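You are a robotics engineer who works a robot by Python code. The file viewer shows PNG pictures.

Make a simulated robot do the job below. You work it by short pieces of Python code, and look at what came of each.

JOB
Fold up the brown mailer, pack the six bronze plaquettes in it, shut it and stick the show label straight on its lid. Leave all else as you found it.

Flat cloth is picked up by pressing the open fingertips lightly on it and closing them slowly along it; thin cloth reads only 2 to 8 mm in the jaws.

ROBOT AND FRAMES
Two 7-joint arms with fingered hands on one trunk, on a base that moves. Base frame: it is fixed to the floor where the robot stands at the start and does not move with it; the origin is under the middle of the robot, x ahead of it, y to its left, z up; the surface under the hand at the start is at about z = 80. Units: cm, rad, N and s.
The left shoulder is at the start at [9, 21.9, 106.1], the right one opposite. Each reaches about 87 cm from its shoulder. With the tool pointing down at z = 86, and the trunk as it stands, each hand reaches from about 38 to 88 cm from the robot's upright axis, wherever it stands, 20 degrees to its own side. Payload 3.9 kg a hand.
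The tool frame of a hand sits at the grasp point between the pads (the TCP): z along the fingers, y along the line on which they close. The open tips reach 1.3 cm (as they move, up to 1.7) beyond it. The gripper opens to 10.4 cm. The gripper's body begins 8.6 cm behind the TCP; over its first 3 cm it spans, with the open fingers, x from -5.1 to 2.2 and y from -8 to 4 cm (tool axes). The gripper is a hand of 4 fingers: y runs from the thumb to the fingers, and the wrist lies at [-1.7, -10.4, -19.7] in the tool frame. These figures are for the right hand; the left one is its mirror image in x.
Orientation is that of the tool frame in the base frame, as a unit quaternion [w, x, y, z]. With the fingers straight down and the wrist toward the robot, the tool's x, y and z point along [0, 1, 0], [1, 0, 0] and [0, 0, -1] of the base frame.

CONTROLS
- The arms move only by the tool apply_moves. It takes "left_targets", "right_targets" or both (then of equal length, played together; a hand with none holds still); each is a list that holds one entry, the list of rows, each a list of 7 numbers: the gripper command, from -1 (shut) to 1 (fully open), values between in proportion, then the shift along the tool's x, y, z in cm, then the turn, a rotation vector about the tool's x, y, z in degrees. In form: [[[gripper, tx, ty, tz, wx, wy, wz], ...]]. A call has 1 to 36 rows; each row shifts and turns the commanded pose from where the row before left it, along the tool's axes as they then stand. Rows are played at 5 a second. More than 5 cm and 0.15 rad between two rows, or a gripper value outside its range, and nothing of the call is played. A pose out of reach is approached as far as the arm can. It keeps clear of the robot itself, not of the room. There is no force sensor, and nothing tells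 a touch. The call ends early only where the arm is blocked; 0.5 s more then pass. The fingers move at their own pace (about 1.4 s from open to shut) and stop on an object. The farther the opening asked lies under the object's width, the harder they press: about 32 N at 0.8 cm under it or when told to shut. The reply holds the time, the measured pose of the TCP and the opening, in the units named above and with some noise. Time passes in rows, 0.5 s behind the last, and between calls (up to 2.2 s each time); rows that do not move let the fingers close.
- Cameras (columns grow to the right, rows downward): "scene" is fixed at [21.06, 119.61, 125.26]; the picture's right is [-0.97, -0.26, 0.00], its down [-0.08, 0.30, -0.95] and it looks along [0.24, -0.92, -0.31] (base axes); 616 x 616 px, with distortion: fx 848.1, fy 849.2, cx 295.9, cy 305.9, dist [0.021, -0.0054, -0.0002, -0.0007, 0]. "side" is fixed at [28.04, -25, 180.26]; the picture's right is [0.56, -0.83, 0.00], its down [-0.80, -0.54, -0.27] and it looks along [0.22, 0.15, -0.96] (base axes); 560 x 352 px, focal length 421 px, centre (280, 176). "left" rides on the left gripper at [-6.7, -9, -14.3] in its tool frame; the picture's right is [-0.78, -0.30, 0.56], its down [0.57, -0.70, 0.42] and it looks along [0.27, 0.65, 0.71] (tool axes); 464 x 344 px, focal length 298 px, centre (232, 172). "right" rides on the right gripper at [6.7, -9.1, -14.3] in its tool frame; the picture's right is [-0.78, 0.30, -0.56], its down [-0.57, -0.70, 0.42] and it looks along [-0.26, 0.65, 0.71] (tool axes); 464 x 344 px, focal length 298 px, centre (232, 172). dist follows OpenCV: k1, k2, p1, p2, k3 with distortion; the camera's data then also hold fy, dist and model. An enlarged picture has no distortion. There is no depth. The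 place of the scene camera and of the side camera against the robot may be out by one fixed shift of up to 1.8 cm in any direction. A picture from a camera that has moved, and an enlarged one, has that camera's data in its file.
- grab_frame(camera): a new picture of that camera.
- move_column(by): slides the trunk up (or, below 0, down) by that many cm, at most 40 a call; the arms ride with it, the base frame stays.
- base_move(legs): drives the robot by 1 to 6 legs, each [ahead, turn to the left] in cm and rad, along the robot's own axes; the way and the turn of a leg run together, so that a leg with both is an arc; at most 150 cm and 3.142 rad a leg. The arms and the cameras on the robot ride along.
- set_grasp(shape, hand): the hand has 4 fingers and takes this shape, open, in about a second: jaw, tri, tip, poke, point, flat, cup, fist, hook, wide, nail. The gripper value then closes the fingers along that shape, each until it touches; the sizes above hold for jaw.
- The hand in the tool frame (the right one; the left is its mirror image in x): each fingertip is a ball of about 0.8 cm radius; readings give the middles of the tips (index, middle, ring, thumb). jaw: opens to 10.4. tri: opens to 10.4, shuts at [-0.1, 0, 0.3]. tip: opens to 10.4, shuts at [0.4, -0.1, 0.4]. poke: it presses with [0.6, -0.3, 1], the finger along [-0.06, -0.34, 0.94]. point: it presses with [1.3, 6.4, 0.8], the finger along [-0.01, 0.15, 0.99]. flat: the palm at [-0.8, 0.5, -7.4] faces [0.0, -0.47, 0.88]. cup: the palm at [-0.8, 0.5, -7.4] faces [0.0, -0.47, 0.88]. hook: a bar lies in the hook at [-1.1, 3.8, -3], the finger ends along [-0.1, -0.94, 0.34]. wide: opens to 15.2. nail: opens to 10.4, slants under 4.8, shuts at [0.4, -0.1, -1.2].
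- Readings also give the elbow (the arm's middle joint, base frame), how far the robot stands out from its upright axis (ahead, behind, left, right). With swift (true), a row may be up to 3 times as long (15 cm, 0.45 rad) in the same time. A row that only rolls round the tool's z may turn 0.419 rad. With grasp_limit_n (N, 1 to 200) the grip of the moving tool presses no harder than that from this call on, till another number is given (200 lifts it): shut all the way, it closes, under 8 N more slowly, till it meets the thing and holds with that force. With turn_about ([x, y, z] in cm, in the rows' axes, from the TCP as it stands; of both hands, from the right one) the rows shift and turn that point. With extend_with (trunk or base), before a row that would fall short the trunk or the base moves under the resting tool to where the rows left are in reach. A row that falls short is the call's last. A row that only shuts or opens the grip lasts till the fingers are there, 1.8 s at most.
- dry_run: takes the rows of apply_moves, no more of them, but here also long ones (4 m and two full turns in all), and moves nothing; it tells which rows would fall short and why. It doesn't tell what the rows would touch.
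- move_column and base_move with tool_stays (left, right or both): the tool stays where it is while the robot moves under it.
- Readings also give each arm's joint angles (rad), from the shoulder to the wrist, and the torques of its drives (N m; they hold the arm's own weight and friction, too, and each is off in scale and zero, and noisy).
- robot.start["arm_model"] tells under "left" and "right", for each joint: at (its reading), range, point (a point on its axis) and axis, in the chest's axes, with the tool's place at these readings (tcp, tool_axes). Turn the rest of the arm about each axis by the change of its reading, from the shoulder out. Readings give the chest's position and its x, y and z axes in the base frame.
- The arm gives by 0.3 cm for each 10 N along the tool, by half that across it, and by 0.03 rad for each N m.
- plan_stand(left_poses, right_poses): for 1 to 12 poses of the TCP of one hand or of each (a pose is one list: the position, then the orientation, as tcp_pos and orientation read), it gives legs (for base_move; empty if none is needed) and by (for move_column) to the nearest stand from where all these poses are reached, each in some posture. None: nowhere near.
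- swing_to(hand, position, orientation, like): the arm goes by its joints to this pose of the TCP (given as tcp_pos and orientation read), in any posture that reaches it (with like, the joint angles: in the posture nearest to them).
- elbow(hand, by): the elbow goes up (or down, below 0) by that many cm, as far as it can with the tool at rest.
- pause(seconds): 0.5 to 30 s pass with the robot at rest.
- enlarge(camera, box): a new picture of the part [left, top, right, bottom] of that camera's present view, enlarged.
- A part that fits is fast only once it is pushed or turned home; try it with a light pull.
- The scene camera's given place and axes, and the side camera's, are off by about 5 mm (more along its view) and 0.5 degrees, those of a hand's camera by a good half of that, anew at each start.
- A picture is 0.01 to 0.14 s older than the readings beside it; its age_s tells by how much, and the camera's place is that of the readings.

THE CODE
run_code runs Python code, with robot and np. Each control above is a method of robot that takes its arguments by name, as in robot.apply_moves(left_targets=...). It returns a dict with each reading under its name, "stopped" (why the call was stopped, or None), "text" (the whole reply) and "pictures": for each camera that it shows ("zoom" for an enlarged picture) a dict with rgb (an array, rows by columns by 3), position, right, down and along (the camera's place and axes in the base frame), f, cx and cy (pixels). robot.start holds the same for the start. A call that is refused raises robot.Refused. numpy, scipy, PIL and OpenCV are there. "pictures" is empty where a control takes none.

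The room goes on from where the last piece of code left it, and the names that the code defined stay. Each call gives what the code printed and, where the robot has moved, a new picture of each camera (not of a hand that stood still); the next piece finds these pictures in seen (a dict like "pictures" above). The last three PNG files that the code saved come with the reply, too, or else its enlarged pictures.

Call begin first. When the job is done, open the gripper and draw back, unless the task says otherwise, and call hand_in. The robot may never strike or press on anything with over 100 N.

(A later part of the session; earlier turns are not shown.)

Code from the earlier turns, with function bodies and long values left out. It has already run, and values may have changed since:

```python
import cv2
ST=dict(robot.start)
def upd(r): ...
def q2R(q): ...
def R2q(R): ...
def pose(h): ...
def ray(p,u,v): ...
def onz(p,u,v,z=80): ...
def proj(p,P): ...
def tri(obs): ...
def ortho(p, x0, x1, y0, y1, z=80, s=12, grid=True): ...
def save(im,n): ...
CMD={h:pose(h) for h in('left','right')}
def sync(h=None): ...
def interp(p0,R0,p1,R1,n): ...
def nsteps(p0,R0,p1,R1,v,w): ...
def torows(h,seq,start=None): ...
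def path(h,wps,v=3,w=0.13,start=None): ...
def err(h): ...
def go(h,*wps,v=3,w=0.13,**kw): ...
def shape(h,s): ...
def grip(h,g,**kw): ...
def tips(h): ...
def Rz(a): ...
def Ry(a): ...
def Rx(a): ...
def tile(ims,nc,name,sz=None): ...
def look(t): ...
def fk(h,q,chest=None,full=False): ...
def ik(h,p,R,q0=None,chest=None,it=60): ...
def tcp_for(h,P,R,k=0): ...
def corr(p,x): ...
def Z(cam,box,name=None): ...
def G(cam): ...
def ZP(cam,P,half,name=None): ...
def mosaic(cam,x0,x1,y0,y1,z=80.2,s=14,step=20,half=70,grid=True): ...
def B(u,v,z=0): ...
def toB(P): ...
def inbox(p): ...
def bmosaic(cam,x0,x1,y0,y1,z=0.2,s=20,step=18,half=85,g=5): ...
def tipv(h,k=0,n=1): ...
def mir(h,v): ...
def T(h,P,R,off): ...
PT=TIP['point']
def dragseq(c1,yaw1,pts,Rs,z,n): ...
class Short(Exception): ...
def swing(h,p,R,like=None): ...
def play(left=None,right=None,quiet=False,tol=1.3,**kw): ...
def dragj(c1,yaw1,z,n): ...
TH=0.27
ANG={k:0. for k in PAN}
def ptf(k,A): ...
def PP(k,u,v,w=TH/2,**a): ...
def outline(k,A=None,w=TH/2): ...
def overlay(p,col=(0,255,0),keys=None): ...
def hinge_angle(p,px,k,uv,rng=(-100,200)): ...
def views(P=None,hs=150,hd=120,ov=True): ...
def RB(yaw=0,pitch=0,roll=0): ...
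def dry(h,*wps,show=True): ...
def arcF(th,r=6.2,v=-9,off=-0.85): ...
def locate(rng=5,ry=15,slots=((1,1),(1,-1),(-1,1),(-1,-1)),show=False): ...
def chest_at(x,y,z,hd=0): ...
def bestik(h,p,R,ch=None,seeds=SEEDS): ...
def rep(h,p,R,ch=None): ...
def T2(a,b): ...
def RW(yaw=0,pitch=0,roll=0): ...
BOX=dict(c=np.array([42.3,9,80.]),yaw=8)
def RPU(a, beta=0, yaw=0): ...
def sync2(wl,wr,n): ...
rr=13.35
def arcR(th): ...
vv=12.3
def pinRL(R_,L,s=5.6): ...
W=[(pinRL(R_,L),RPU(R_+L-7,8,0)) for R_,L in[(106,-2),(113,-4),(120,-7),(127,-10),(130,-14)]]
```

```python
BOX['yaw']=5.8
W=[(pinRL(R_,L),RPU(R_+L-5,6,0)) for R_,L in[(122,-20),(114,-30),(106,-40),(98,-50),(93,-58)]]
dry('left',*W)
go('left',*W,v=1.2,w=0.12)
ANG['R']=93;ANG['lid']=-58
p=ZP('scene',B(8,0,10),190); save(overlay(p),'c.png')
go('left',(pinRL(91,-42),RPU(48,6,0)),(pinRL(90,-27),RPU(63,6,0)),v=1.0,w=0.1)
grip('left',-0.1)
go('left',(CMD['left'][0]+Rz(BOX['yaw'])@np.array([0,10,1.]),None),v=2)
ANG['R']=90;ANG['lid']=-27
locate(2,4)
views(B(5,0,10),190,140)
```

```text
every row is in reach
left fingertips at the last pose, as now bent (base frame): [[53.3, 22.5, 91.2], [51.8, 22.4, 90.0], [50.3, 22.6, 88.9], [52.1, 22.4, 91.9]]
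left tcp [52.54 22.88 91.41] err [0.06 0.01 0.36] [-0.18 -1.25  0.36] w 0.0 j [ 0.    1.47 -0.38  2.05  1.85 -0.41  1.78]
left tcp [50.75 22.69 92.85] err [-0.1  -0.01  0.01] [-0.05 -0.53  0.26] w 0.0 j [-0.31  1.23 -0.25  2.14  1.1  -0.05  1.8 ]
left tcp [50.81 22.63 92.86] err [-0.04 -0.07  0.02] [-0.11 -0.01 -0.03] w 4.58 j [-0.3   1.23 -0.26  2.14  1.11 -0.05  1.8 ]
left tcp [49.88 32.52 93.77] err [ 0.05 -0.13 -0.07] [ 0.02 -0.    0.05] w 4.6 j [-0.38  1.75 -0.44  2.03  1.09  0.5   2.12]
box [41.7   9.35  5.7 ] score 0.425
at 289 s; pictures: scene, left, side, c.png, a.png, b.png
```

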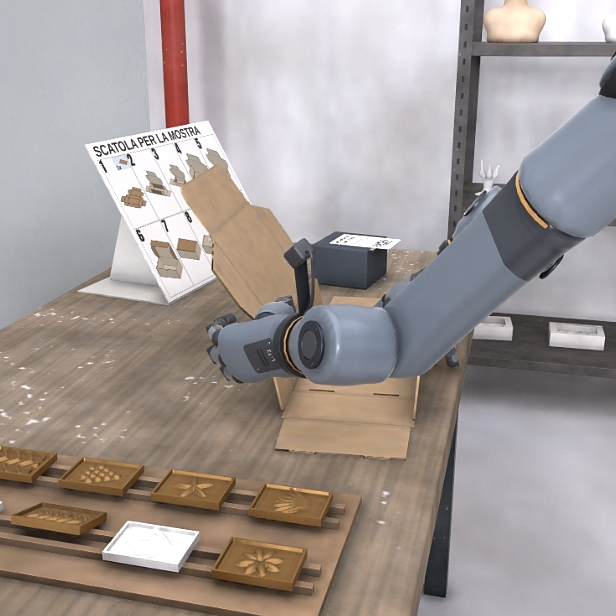

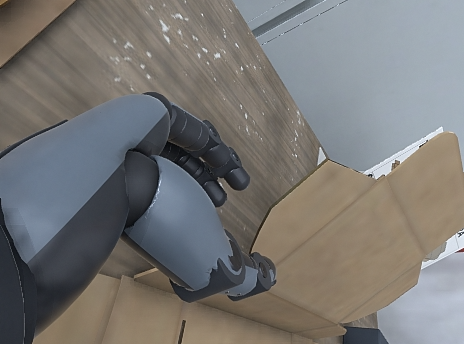

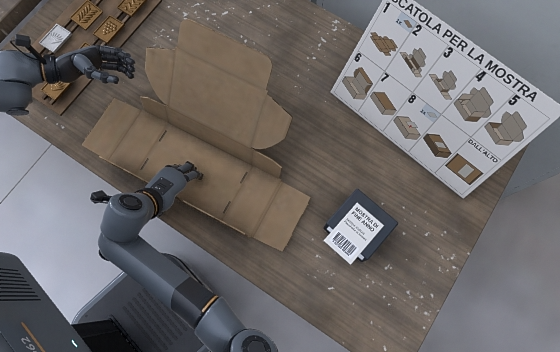

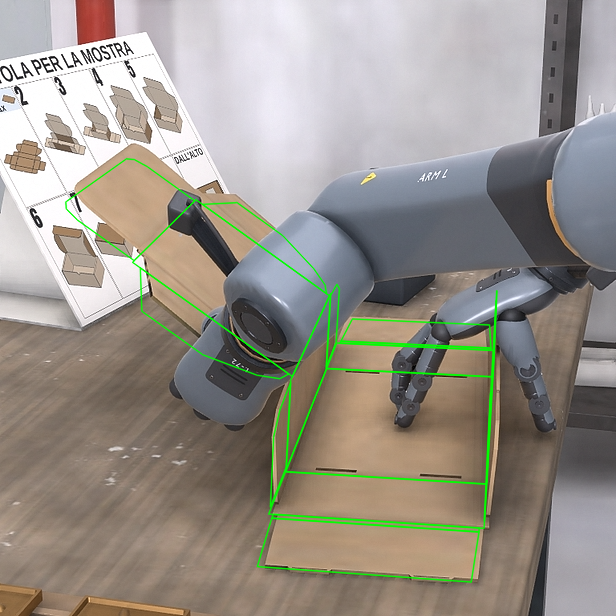

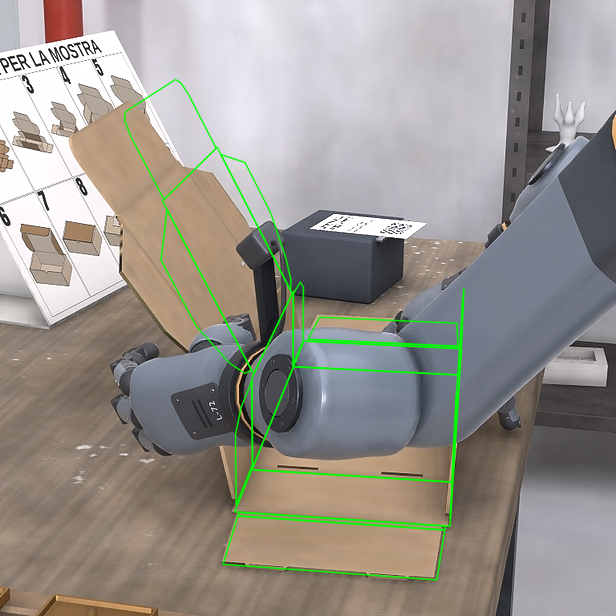

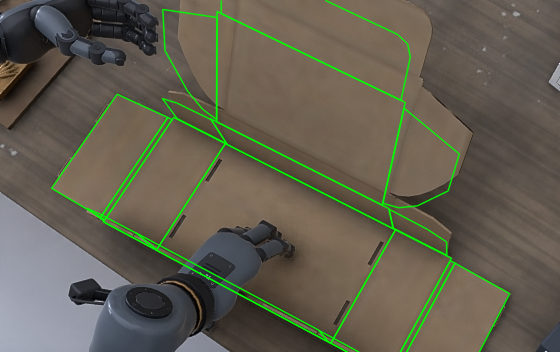

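```python
go('left',(CMD['left'][0]+[-4,6,8],None),v=3,quiet=True)
shape('left','point')
R=RB(-85,5); P=T('left',B(6,24,18),R,PT)
q=bestik('left',P,R); print(q[:4])
for P2,R2 in[(B(10.5,18,5),RB(-90,5)),(B(2,10,5),RB(-90,5)),(B(-10,18,5),RB(-60,5)),(B(-2,10,5),RB(-70,5))]:
    print(ik('left',T('left',P2,R2,PT),R2,q[0])[:4])
swing('left',P,R,q[0])
ANG['R']=80;ANG['lid']=-30;ANG['F']=85
views(B(2,5,6),140,110)
```

```text
(array([-0.29,  1.54,  0.37,  1.93,  2.03, -1.32, -0.93]), np.float64(7.105427357601002e-15), np.float64(6.952096841292388e-14), np.float64(0.5845791084862679))
(array([ 0.26,  1.29, -0.34,  1.73,  1.77, -1.22, -1.02]), np.float64(3.256115871121665e-14), np.float64(7.686876514515525e-14), np.float64(0.7796785718098742))
(array([ 0.14,  1.38, -0.37,  2.14,  1.63, -1.02, -0.7 ]), np.float64(1.4210854715202004e-14), np.float64(7.812211308854045e-14), np.float64(0.378108049020641))
(array([-0.75,  0.38,  0.27,  2.49,  0.91, -1.5 , -0.61]), np.float64(7.346753158494172), np.float64(10.857540102170116), np.float64(0.020000000000000018))
(array([-0.29,  1.54, -0.18,  2.44,  1.27, -0.74, -0.11]), np.float64(3.5704330589399866e-14), np.float64(5.5887120463455444e-14), np.float64(0.07811117118662203))
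left swing None [-0.01  0.   -0.01] [ 0.08 -0.21 -0.37] [-0.262, 1.503, 0.365, 1.937, 1.998, -1.351, -0.925]
at 296 s; pictures: scene, left, side, a.png, b.png
```

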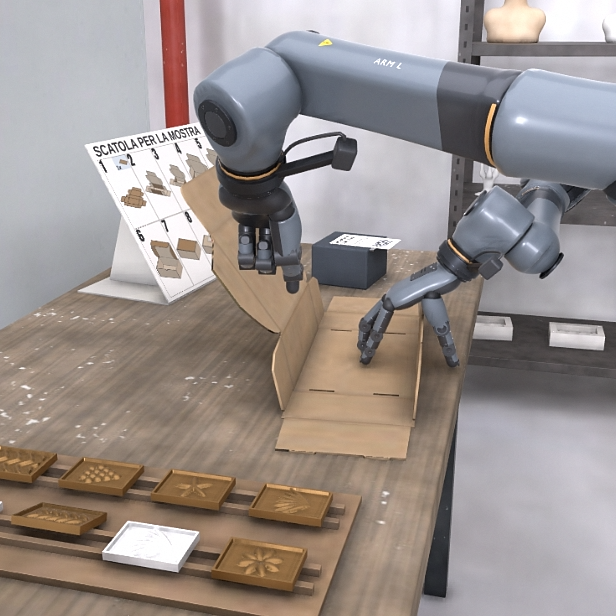

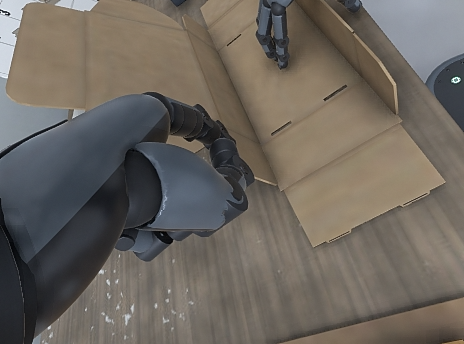

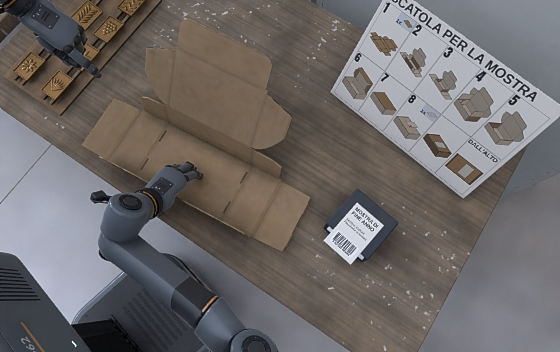

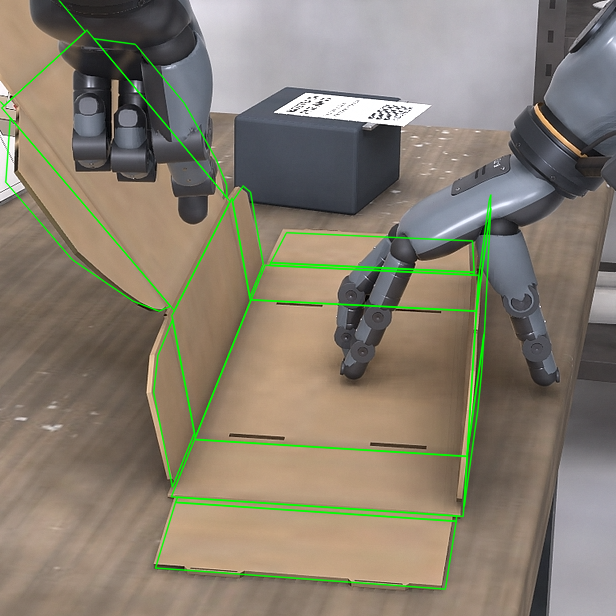

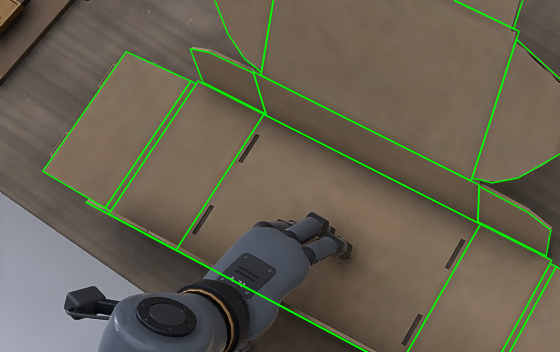

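```python
ANG['R']=79;ANG['F']=87
def earpt(k,th,r=5.7,hh=5.0,off=-0.85):
    su=1 if k[1]=='R' else -1; sv=1 if k[2]=='l' else -1
    return PP(k,su*(8+hh),sv*(12.1+r),off,**{k:th})
def earfold(h,k,th1,y0,y1,th0=-14,approach=True,pitch=6):
    sg=1 if h=='left' else -1
    f=lambda th:RB(sg*(y0+(y1-y0)*np.clip(th/120,0,1)),pitch)
    if approach:
        P=earpt(k,th0,6.1)
        go(h,(T(h,P+[0,0,8]+Rz(BOX['yaw'])@np.array([0,sg*3.,0]),f(th0),PT),f(th0)),(T(h,P+[0,0,2]+Rz(BOX['yaw'])@np.array([0,sg*1.,0]),f(th0),PT),f(th0)),(T(h,P,f(th0),PT),f(th0)),v=2.5,quiet=True)
    W=[(T(h,earpt(k,th),f(th),PT),f(th)) for th in list(np.arange(th0+12,th1-3,12))+[th1]]
    go(h,*W,v=1.4)
    return f
f=earfold('left','eRl',118,-90,-75)
print(toB(tips('left')[0]))
ANG['eRl']=118
p=ZP('scene',B(4,12,5),80); save(overlay(p),'c.png')
go('left',(T('left',earpt('eRl',95),f(95),PT),f(95)),(T('left',earpt('eRl',60),f(60),PT),f(60)),v=1.4,quiet=True)
go('left',(CMD['left'][0]+[-2,4,8],None),v=2.5)
ANG['eRl']=85
views(B(2,10,5),90,80)
```

```text
left tcp [43.33 26.2  86.67] err [ 0.11 -0.06 -0.13] [-0.07  0.07 -0.03] w 9.59 j [ 0.02  1.4  -0.28  2.23  1.46 -0.96 -0.36]
[ 3.66 10.24  6.05]
left tcp [42.52 36.01 94.61] err [0.01 0.09 0.01] [-0.11 -0.01 -0.09] w 9.59 j [-0.42  1.52  0.38  2.13  1.91 -1.16 -0.79]
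at 303 s; pictures: scene, left, side, c.png, a.png, b.png
```

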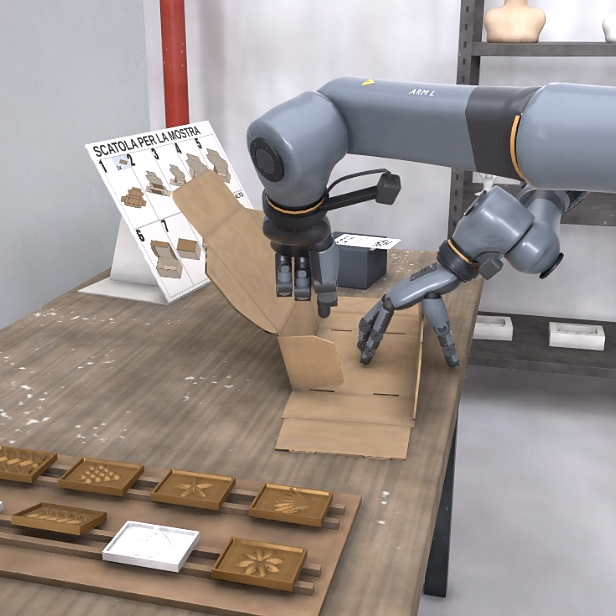

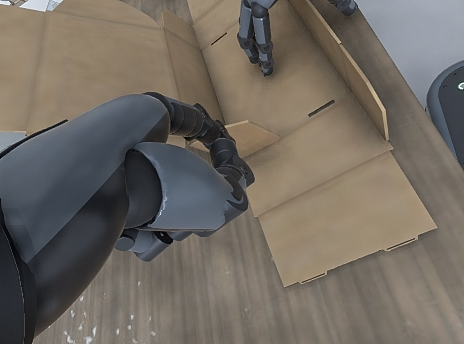

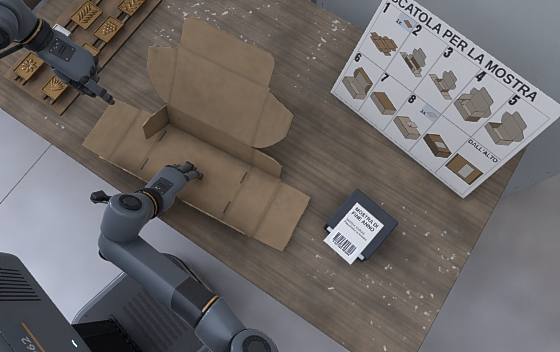

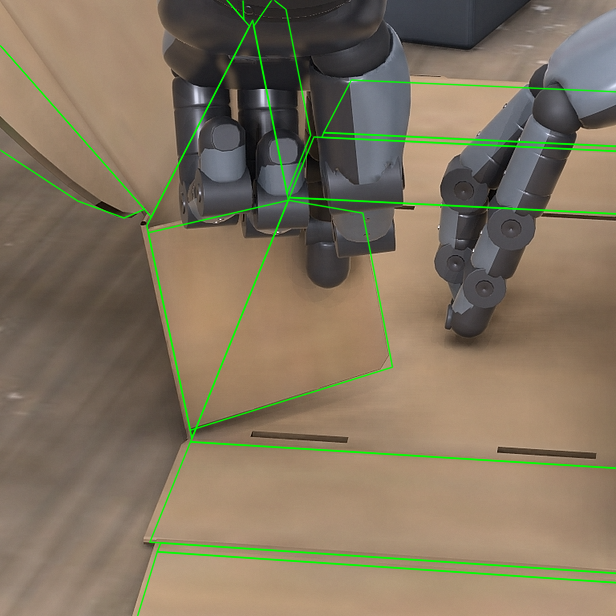

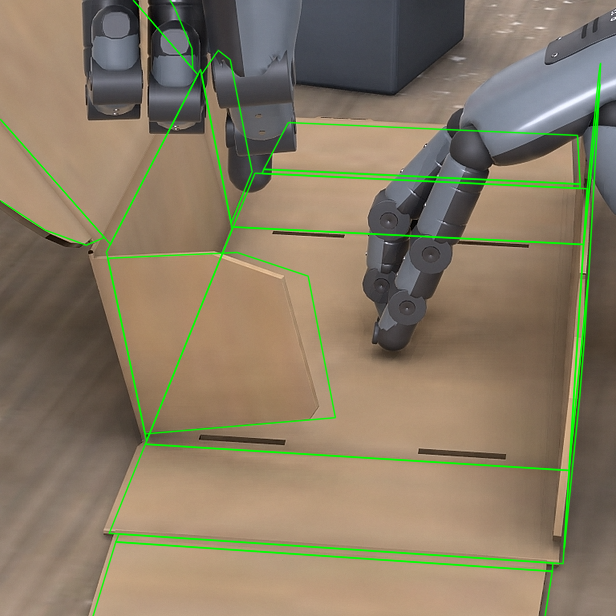

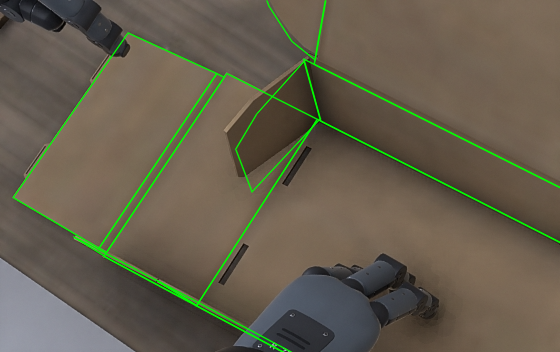

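```python
ANG['R']=76
go('left',(T('left',earpt('eRl',55)+[0,0,3],f(55),PT),f(55)),(T('left',earpt('eRl',55),f(55),PT),f(55)),v=2.5,quiet=True)
f=earfold('left','eRl',131,-90,-72,th0=55,approach=False)
go('left',(T('left',earpt('eRl',100),f(95),PT),f(95)),(T('left',earpt('eRl',70),f(60),PT),f(60)),v=1.4,quiet=True)
go('left',(CMD['left'][0]+[-2,8,12],None),v=2.5)
ANG['eRl']=87
p1=ZP('scene',B(10,10,12),130); t1=ST['time']
upd(robot.pause(seconds=15))
p2=ZP('scene',B(10,10,12),130)
d=np.dstack([p1['rgb'].mean(2),p2['rgb'].mean(2),p2['rgb'].mean(2)]).astype(np.uint8); save(d,'c.png')
views(B(2,10,5),90,80)
```

```text
left tcp [43.68 25.08 86.79] err [-0.15 -0.01 -0.1 ] [-0.25 -0.03  0.12] w 0.01 j [ 0.08  1.43 -0.35  2.24  1.41 -0.91 -0.25]
left tcp [41.92 39.17 98.87] err [-0.25  0.11 -0.04] [-0.09 -0.1   0.14] w 0.01 j [-0.56  1.5   0.62  2.1   1.98 -1.28 -0.81]
at 325 s; pictures: scene, left, side, c.png, a.png, b.png
```

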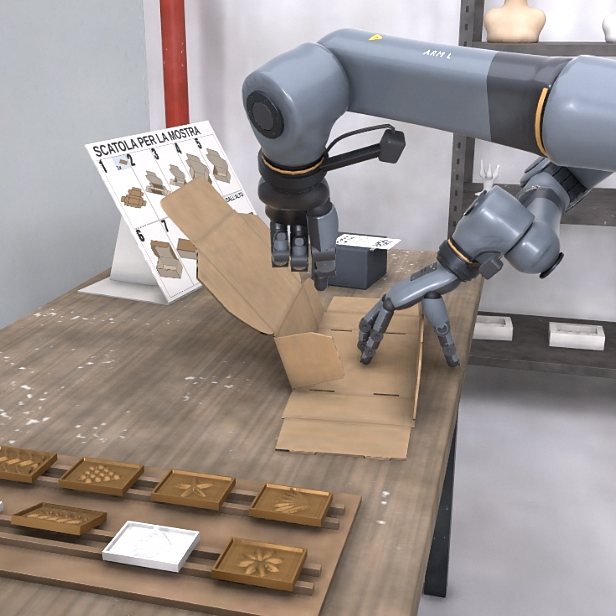

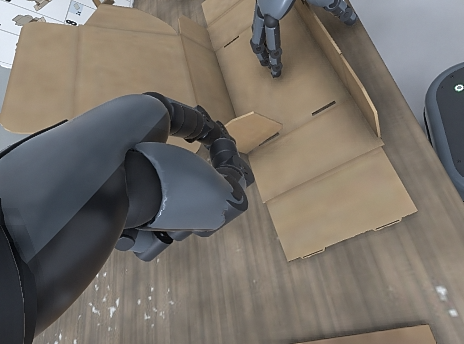

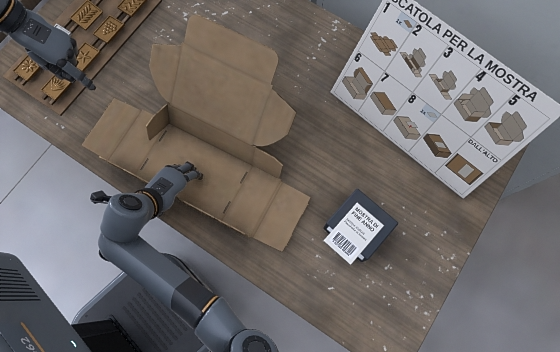

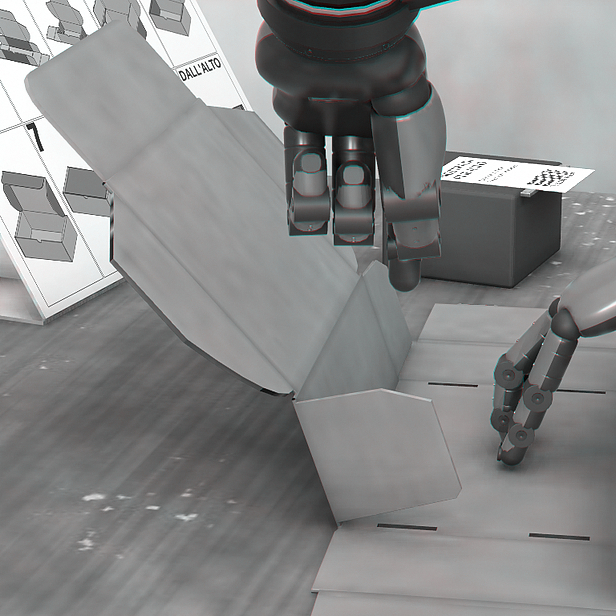

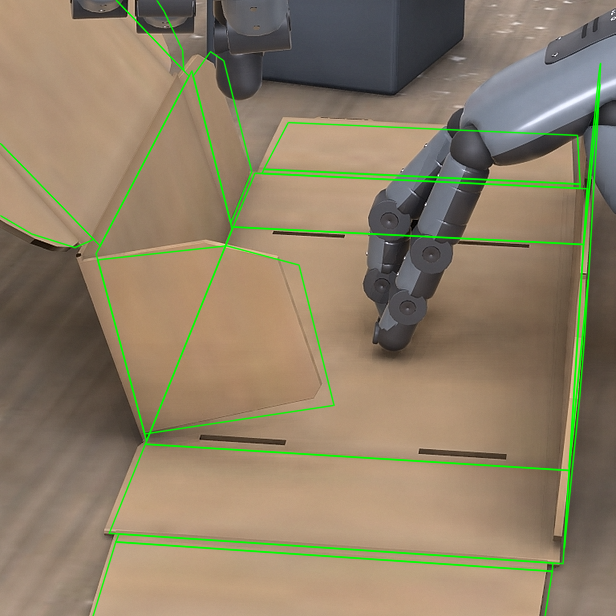

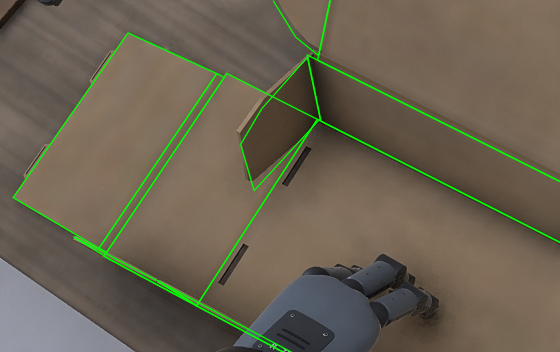

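```python
ANG['R']=72
g=lambda th:RB(-75,8+th/90*8)
def earin(th): return earpt('eRl',th,5.0+(90-th)/90*0.9,5.6-(90-th)/90*0.3,TH+0.85)
W=[(T('left',earin(100)+[0,0,5],g(90),PT),g(90)),(T('left',earin(100),g(90),PT),g(90))]
go('left',*W,v=2,quiet=True)
W=[(T('left',earin(th),g(th),PT),g(th)) for th in range(88,-17,-13)]
go('left',*W,v=1.4)
go('left',(T('left',earin(25),g(25),PT),g(25)),(T('left',earin(25)+[-1,6,8],g(25),PT),g(25)),v=2)
go('left',(CMD['left'][0]+[-3,6,5],None),v=3,quiet=True)
shape('left','jaw'); grip('left',0,quiet=True)
R=RPU(45,6,0); P=B(12,29,15)
q=ik('left',P,R,[0.0,1.47,-0.38,2.05,1.85,-0.41,1.78]); print(q[:4])
swing('left',P,R,q[0])
ANG['eRl']=15; ANG['lid']=-33
views(B(10,5,8),150,110)
```

```text
left tcp [48.98 34.85 85.64] err [-0.15  0.07 -0.03] [-0.04 -0.03 -0.15] w 9.61 j [-1.18  2.37  0.64  1.69  2.75 -0.56 -1.27]
left tcp [44.39 38.89 95.48] err [-0.15 -0.07  0.04] [-0.21  0.1  -0.21] w 9.61 j [-0.52  1.69  0.43  2.04  1.98 -1.07 -0.72]
(array([-0.36,  0.88,  0.46,  1.88,  1.79, -1.06,  1.25]), np.float64(1.5888218580782548e-14), np.float64(3.49304785735166e-14), np.float64(0.6366642571262737))
left swing None [-0.    0.02 -0.07] [-0.05 -0.14 -0.31] [-0.351, 0.871, 0.464, 1.874, 1.784, -1.068, 1.248]
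at 339 s; pictures: scene, left, side, a.png, b.png
```

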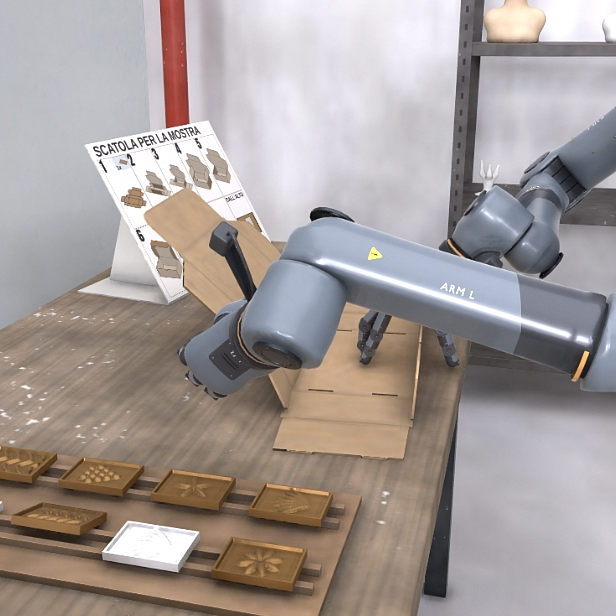

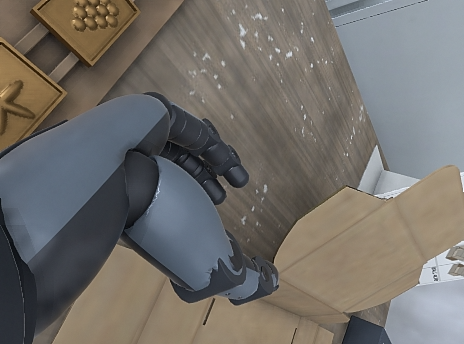

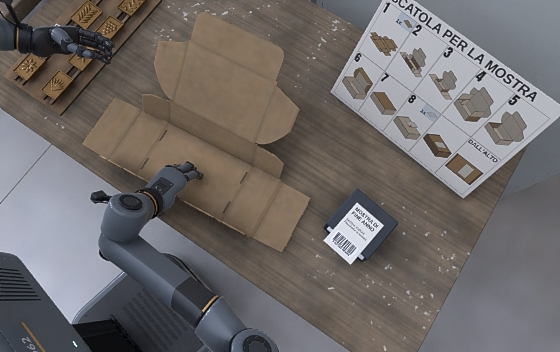

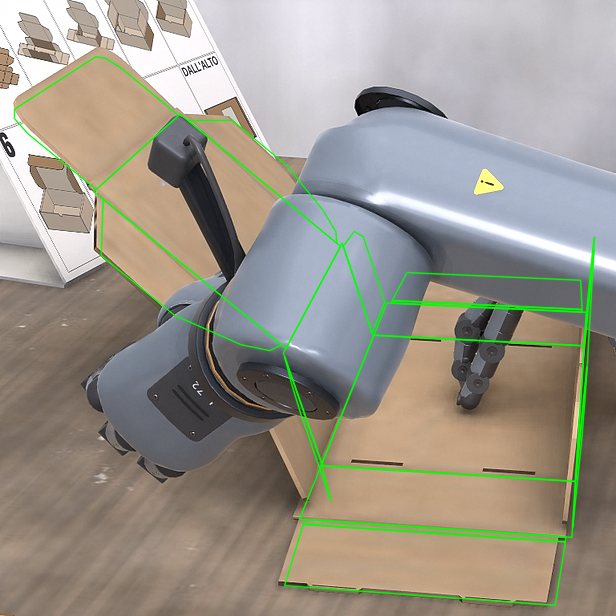

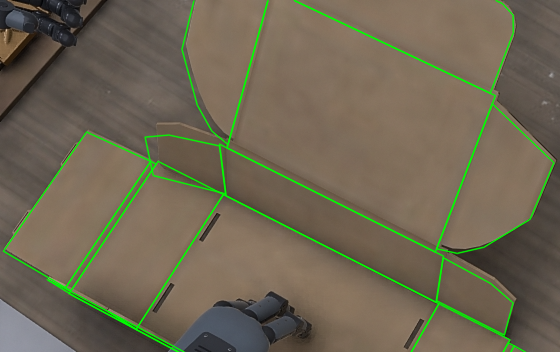

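```python
locate(1,2)
vv=12.4; s_=5.2
R=RPU(38,6,0); P=pinRL(69,-29,s_); vdir=Rz(BOX['yaw'])@np.array([0,1.,0])
go('left',(P+vdir*9,R),(P,R),v=2)
grip('left',-1)
print(toB(tips('left')))
W=[(pinRL(R_,L,s_),RPU(R_+L-3,7,0)) for R_,L in[(76,-24),(84,-18),(92,-14),(100,-12),(108,-12),(116,-12),(124,-12),(131,-13),(137,-14)]]
dry('left',*W)
go('left',*W,v=1.5,w=0.12)
ANG.update(R=135,lid=-12,eRl=0)
p=ZP('scene',B(3,0,10),150); save(overlay(p),'c.png')
p=ZP('side',B(3,0,10),100); save(overlay(p),'d.png')
W=[(pinRL(R_,L,s_),RPU(R_+L-3,7,0)) for R_,L in[(125,-12),(112,-12),(100,-12),(91,-12)]]
go('left',*W,v=1.5,w=0.12)
grip('left',-0.1,quiet=True)
go('left',(CMD['left'][0]+vdir*10+[0,0,1],None),v=2)
ANG.update(R=90,lid=-12)
p=ZP('side',B(5,0,10),120); save(overlay(p),'e.png')
```

```text
box [41.75  9.35  5.3 ] score 0.425
left tcp [55.31 23.07 90.54] err [ 0.01  0.01 -0.14] [ 0.1  -0.24 -0.05] w 5.22 j [-0.08  0.84 -0.02  1.95  1.38 -0.85  1.68]
left tcp [55.27 23.04 90.5 ] err [-0.03 -0.02 -0.18] [ 0.1  -0.24 -0.05] w 0.0 j [-0.08  0.84 -0.02  1.95  1.38 -0.86  1.68]
[[15.57 12.12 10.49]
 [14.14 12.01  9.39]
 [12.79 12.37  8.13]
 [14.17 12.07 11.11]]
every row is in reach
left fingertips at the last pose, as now bent (base frame): [[40.2, 21.4, 90.6], [41.2, 21.3, 89.1], [42.1, 21.8, 87.5], [39.5, 21.3, 89.3]]
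['stopped in row 17 (left hand): the arm was blocked; the commanded pose is now the measured one']
left err [1.11 0.05 1.54] [-0.54  4.42  0.15] j [-0.492, 0.152, 0.295, 2.002, 2.244, -0.911, -0.553]
Traceback (most recent call last):
  File "code50", line 10, in <module>
    go('left',*W,v=1.5,w=0.12)
    ~~^^^^^^^^^^^^^^^^^^^^^^^^
  File "code5", line 46, in go
    def go(h,*wps,v=3,w=0.13,**kw): return play(**{h:path(h,wps,v,w)},**kw)
                                           ~~~~^^^^^^^^^^^^^^^^^^^^^^^^^^^^
  File "code16", line 16, in play
    raise Short(str(r['stopped']))
Short: stopped in row 17 (left hand): the arm was blocked; the commanded pose is now the measured one
at 348 s; pictures: scene, left, side, 444_zoom.png, 445_zoom.png, 446_zoom.png
```

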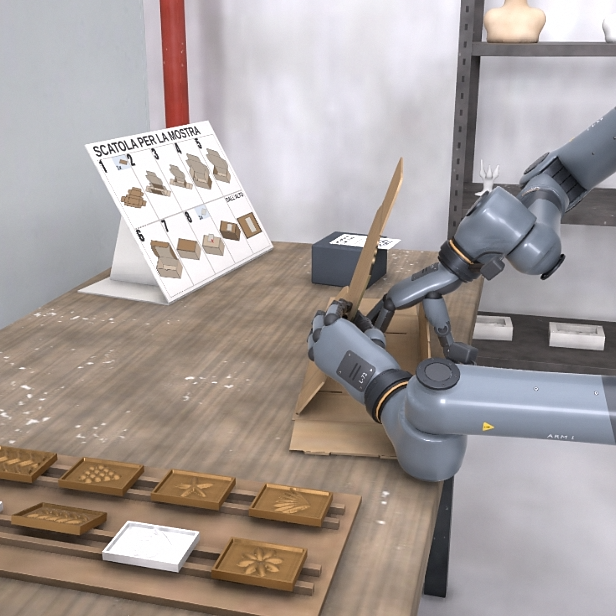

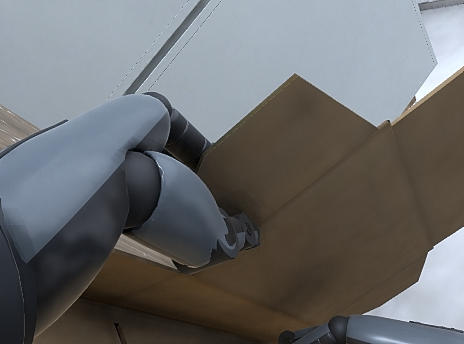

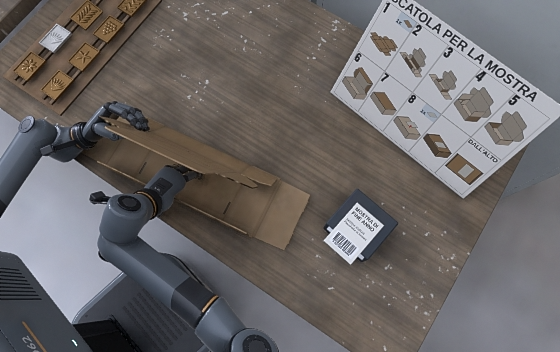

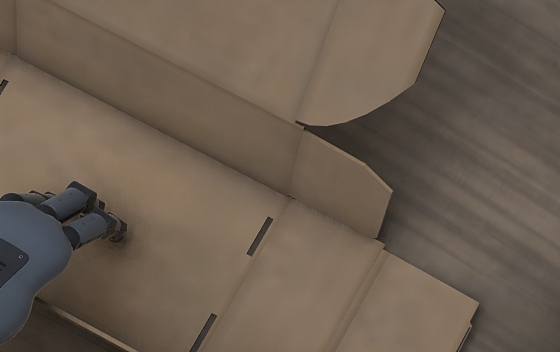

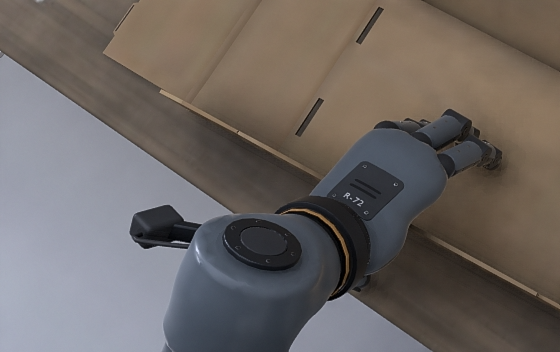

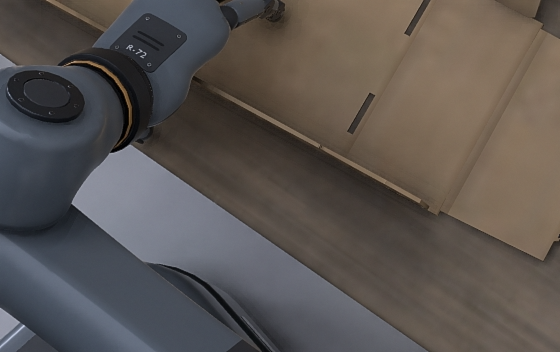

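```python
p,R,pts,axs=fk('left',ST['left_joint angles'],full=True); print(pts[3:],axs[3:],sep='\n'); print(toB(p),toB(tips('left')))
pz=ZP('scene',pts[5],90); im=pz['rgb'].copy()
for k in(-8,-4,0,4,8): 
    u,v=proj(pz,pts[5]+axs[5]*k)[0]; cv2.circle(im,(int(u),int(v)),3,(255,0,0),-1)
u,v=proj(pz,[pts[5][0],pts[5][1],80])[0]; cv2.circle(im,(int(u),int(v)),4,(0,255,0),-1)
save(im,'c.png')
go('left',(pinRL(122,-16,s_),RPU(100,14,0)),v=1)
ANG.update(R=122,lid=-16,eRl=0)
locate(1.5,3)
views(B(3,0,10),150,110)
```

```text
[[-5.41 36.17 92.1 ]
 [ 5.36 38.36 89.45]
 [28.74 38.92 84.16]
 [32.55 35.31 85.82]]
[[ 0.12 -0.95 -0.29]
 [-0.99 -0.12 -0.02]
 [-0.06  0.36  0.93]
 [-0.69  0.66 -0.3 ]]
[ 0.6  12.45 11.24] [[ 0.97 12.1  12.24]
 [ 1.56 11.99 10.47]
 [ 2.18 12.44  8.69]
 [-0.12 12.13 11.  ]]
left tcp [42.81 21.95 91.58] err [-0.24  0.03 -0.09] [ 0.33 -0.19  0.03] w 0.0 j [-0.59  0.31  0.17  2.17  2.15 -0.51 -0.24]
box [41.15  9.25  7.8 ] score 0.33
at 349 s; pictures: scene, left, side, c.png, a.png, b.png
```

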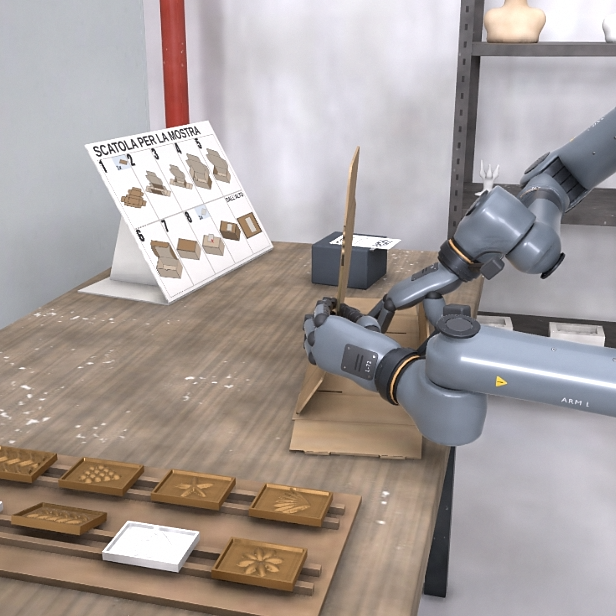

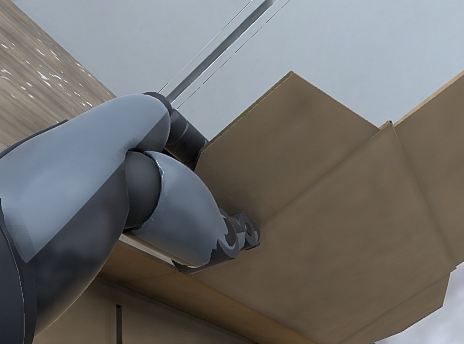

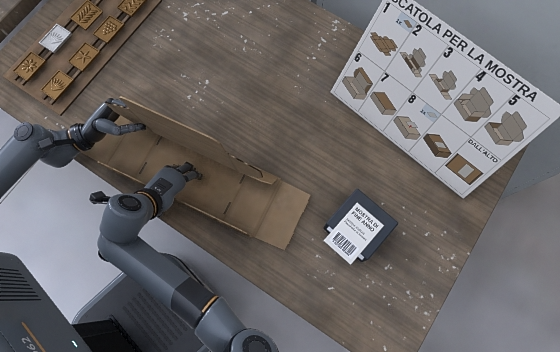

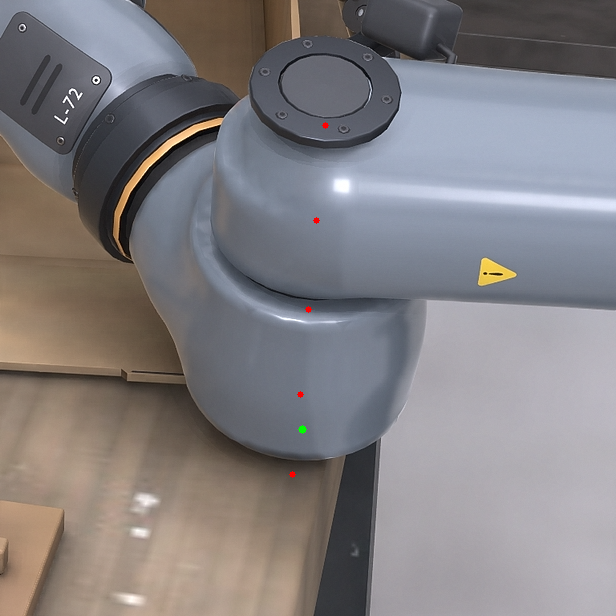

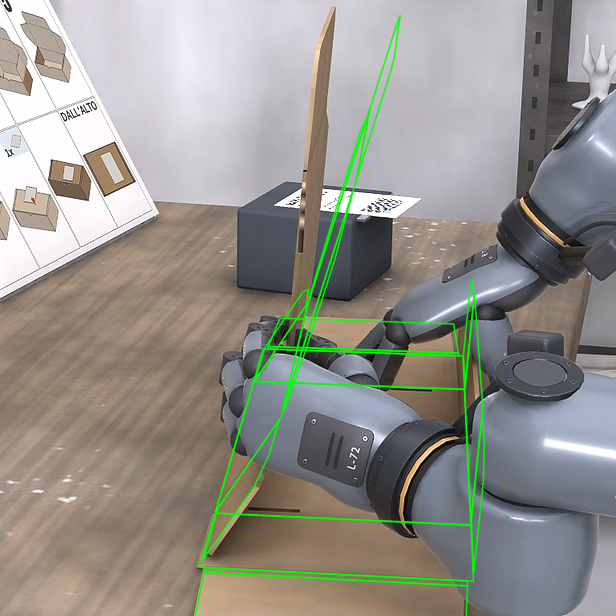

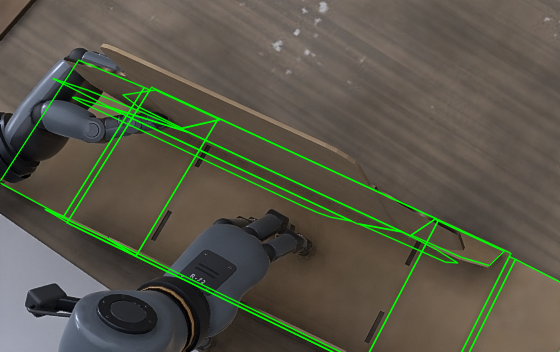

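```python
WR=np.array([-1.7,-10.4,-19.7]); CAMP=np.array([6.7,-9.1,-14.3]); FLG=np.array([-1.7,-4.8,-12.3])
def heights(h,p,R): return (p+R@mir(h,WR)),(p+R@mir(h,CAMP)),(p+R@mir(h,FLG))
_play=play
def play(left=None,right=None,**kw):
    for h,s in(('left',left),('right',right)):
        for p,R,g in (s or []):
            for P,r,n in zip(heights(h,p,R),(7,3,4.5),('wrist','camera','flange')):
                floor=83.2 if (P[1]>40 and 30<P[0]<82) else (89.5 if (-43<P[1]<-21 and 38<P[0]<64) else 80)
                if P[0]>21 and P[2]<floor+r: raise Short(f'{h} {n} too low {P}')
    return _play(left=left,right=right,**kw)
s_=5.6; vv=toB(CMD['left'][0])[1]; print(vv,toB(CMD['left'][0]))
W=[(pinRL(R_,L,s_),RPU(a,20,0)) for R_,L,a in[(130,-26,102),(137,-27,106)]]
print(heights('left',*W[-1]))
go('left',*W,v=1,w=0.1)
ANG.update(R=136,lid=-27)
p=ZP('scene',B(3,0,10),150); save(overlay(p),'c.png')
W=[(pinRL(R_,L,s_),RPU(a,b,0)) for R_,L,a,b in[(122,-20,102,16),(108,-10,98,12),(97,-3,96,8),(93,-5,90,8)]]
go('left',*W,v=1.2,w=0.1)
grip('left',-0.1,quiet=True)
vdir=Rz(BOX['yaw'])@np.array([0,1.,0])
go('left',(CMD['left'][0]+vdir*9+[0,0,1],None),(CMD['left'][0]+vdir*14+[0,0,12],RPU(80,25,0)),v=2)
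locate(1.5,3)
ANG.update(R=90,lid=-12)
views(B(3,0,10),150,110)
```

```text
12.298547919633553 [ 3.61 12.3  11.67]
(array([22.6 , 34.22, 84.46]), array([23.86, 29.72, 93.38]), array([30.71, 30.24, 86.61]))
Traceback (most recent call last):
  File "code52", line 15, in <module>
    go('left',*W,v=1,w=0.1)
    ~~^^^^^^^^^^^^^^^^^^^^^
  File "code5", line 46, in go
    def go(h,*wps,v=3,w=0.13,**kw): return play(**{h:path(h,wps,v,w)},**kw)
                                           ~~~~^^^^^^^^^^^^^^^^^^^^^^^^^^^^
  File "code52", line 10, in play
    if P[0]>21 and P[2]<floor+r: raise Short(f'{h} {n} too low {P}')
                                 ^^^^^^^^^^^^^^^^^^^^^^^^^^^^^^^^^^^
Short: left wrist too low [25.3  35.77 86.9 ]
at 349 s; pictures: none, as the robot has not moved
```

```python
W=[(pinRL(R_,L,s_),RPU(a,b,y)) for R_,L,a,b,y in[(123,-22,98,8,-8),(130,-26,100,6,-12),(137,-27,103,5,-14)]]
print(heights('left',*W[-1]))
go('left',*W,v=1,w=0.1)
ANG.update(R=136,lid=-27)
p=ZP('scene',B(3,0,10),150); save(overlay(p),'c.png')
W=[(pinRL(R_,L,s_),RPU(a,b,y)) for R_,L,a,b,y in[(122,-20,102,5,-10),(108,-10,98,5,-6),(97,-3,96,5,-3),(93,-5,90,5,-3)]]
go('left',*W,v=1.2,w=0.1)
grip('left',-0.1,quiet=True)
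vdir=Rz(BOX['yaw'])@np.array([0,1.,0])
go('left',(CMD['left'][0]+vdir*9+[0,0,1],None),(CMD['left'][0]+vdir*14+[0,0,12],RPU(80,5,-20)),v=2)
locate(1.5,3)
ANG.update(R=90,lid=-12)
views(B(3,0,10),150,110)
```

```text
(array([25.07, 38.21, 90.74]), array([26.21, 31.16, 97.83]), array([32.36, 32.46, 90.51]))
left tcp [39.79 21.49 90.78] err [-0.1  -0.    0.13] [-0.25 -0.17  0.05] w 0.0 j [-0.7   0.53  0.13  2.31  2.01 -0.38 -0.21]
left tcp [47.07 22.61 93.12] err [-0.13  0.12 -0.32] [0.36 0.24 0.48] w 0.0 j [-0.48  0.8   0.07  2.17  2.05 -0.25  0.24]
left tcp [ 45.36  36.25 105.25] err [ 0.06 -0.11 -0.19] [0.22 0.55 0.27] w 4.63 j [-0.89  1.13  0.81  2.26  2.04 -0.58  0.78]
box [40.95  9.2   8.9 ] score 0.42
at 363 s; pictures: scene, right, left, side, c.png, a.png, b.png
```

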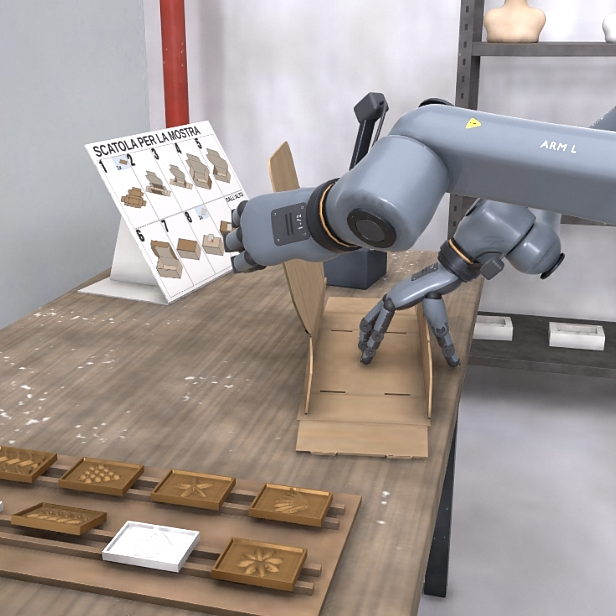

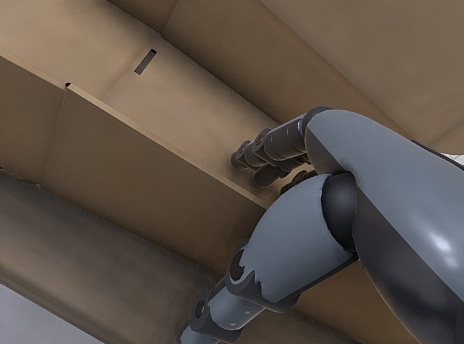

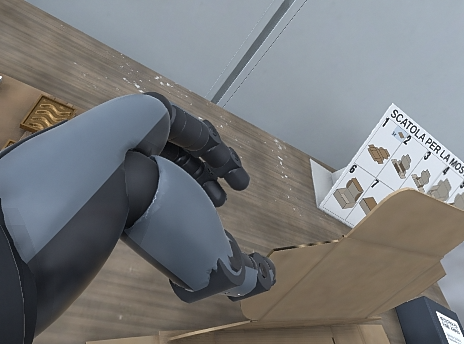

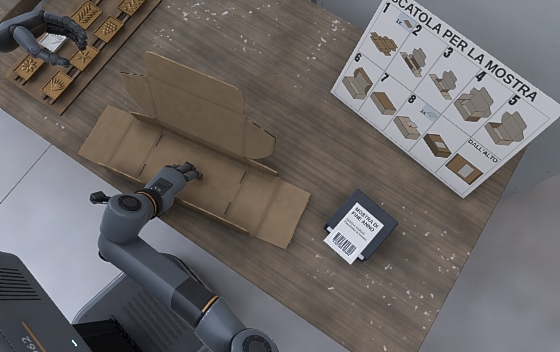

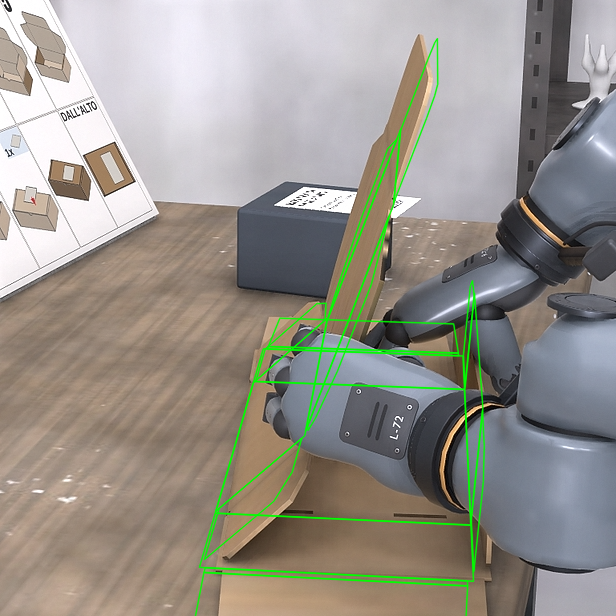

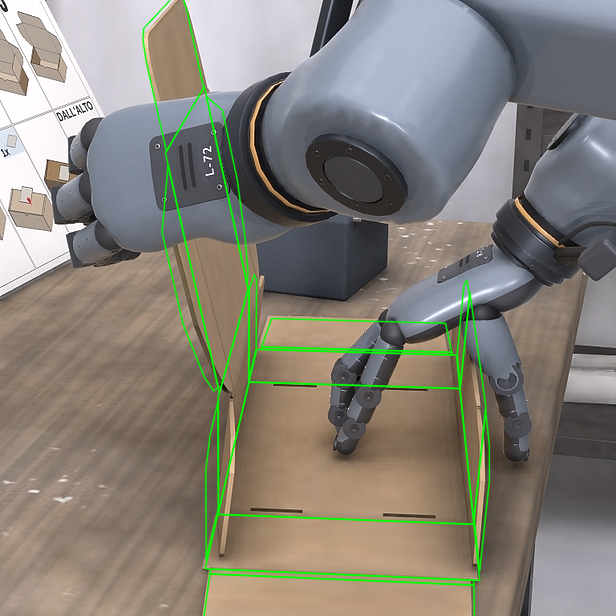

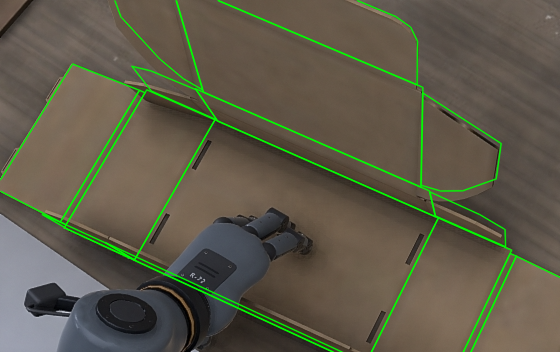

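```python
ANG.update(R=94,lid=-16,F=87)
go('right',(CMD['right'][0]+[0,0,9],None),(CMD['right'][0]+[-2,-6,18],RB(0,-10)),v=2.5)
x,y,hd=ST['robot x, y, heading']; tx,ty=-19,2.5; d=np.array([x-tx,y-ty]); a=np.arctan2(d[1],d[0])
print(a-hd,np.linalg.norm(d))
r=upd(robot.base_move(legs=[[-8,0]])); x,y,hd=ST['robot x, y, heading']; tx,ty=-22,4; d=np.array([x-tx,y-ty]); a=float(np.arctan2(d[1],d[0]))
r=upd(robot.move_column(by=6))
r=upd(robot.base_move(legs=[[0,a-hd],[-float(np.linalg.norm(d)),0],[0,0.1-a]])); print(r['stopped'],ST['robot x, y, heading'],ST['chest position']); sync()
print(pose('left')[0],pose('right')[0])
```

```text
right tcp [32.19  3.82 99.69] err [-0.66 -0.01  0.79] [ 0.1  -1.96  0.05] w 9.98 j [ 0.53  0.45 -1.07  2.51 -0.02 -1.79  0.99]
0.6708719021060261 13.672267551507323
None [-22.0, 3.87, 0.122] [-22.0, 3.8, 124.43]
[ 17.57  47.01 111.13] [ 16.11  12.03 105.37]
at 373 s; pictures: scene, right, left, side
```

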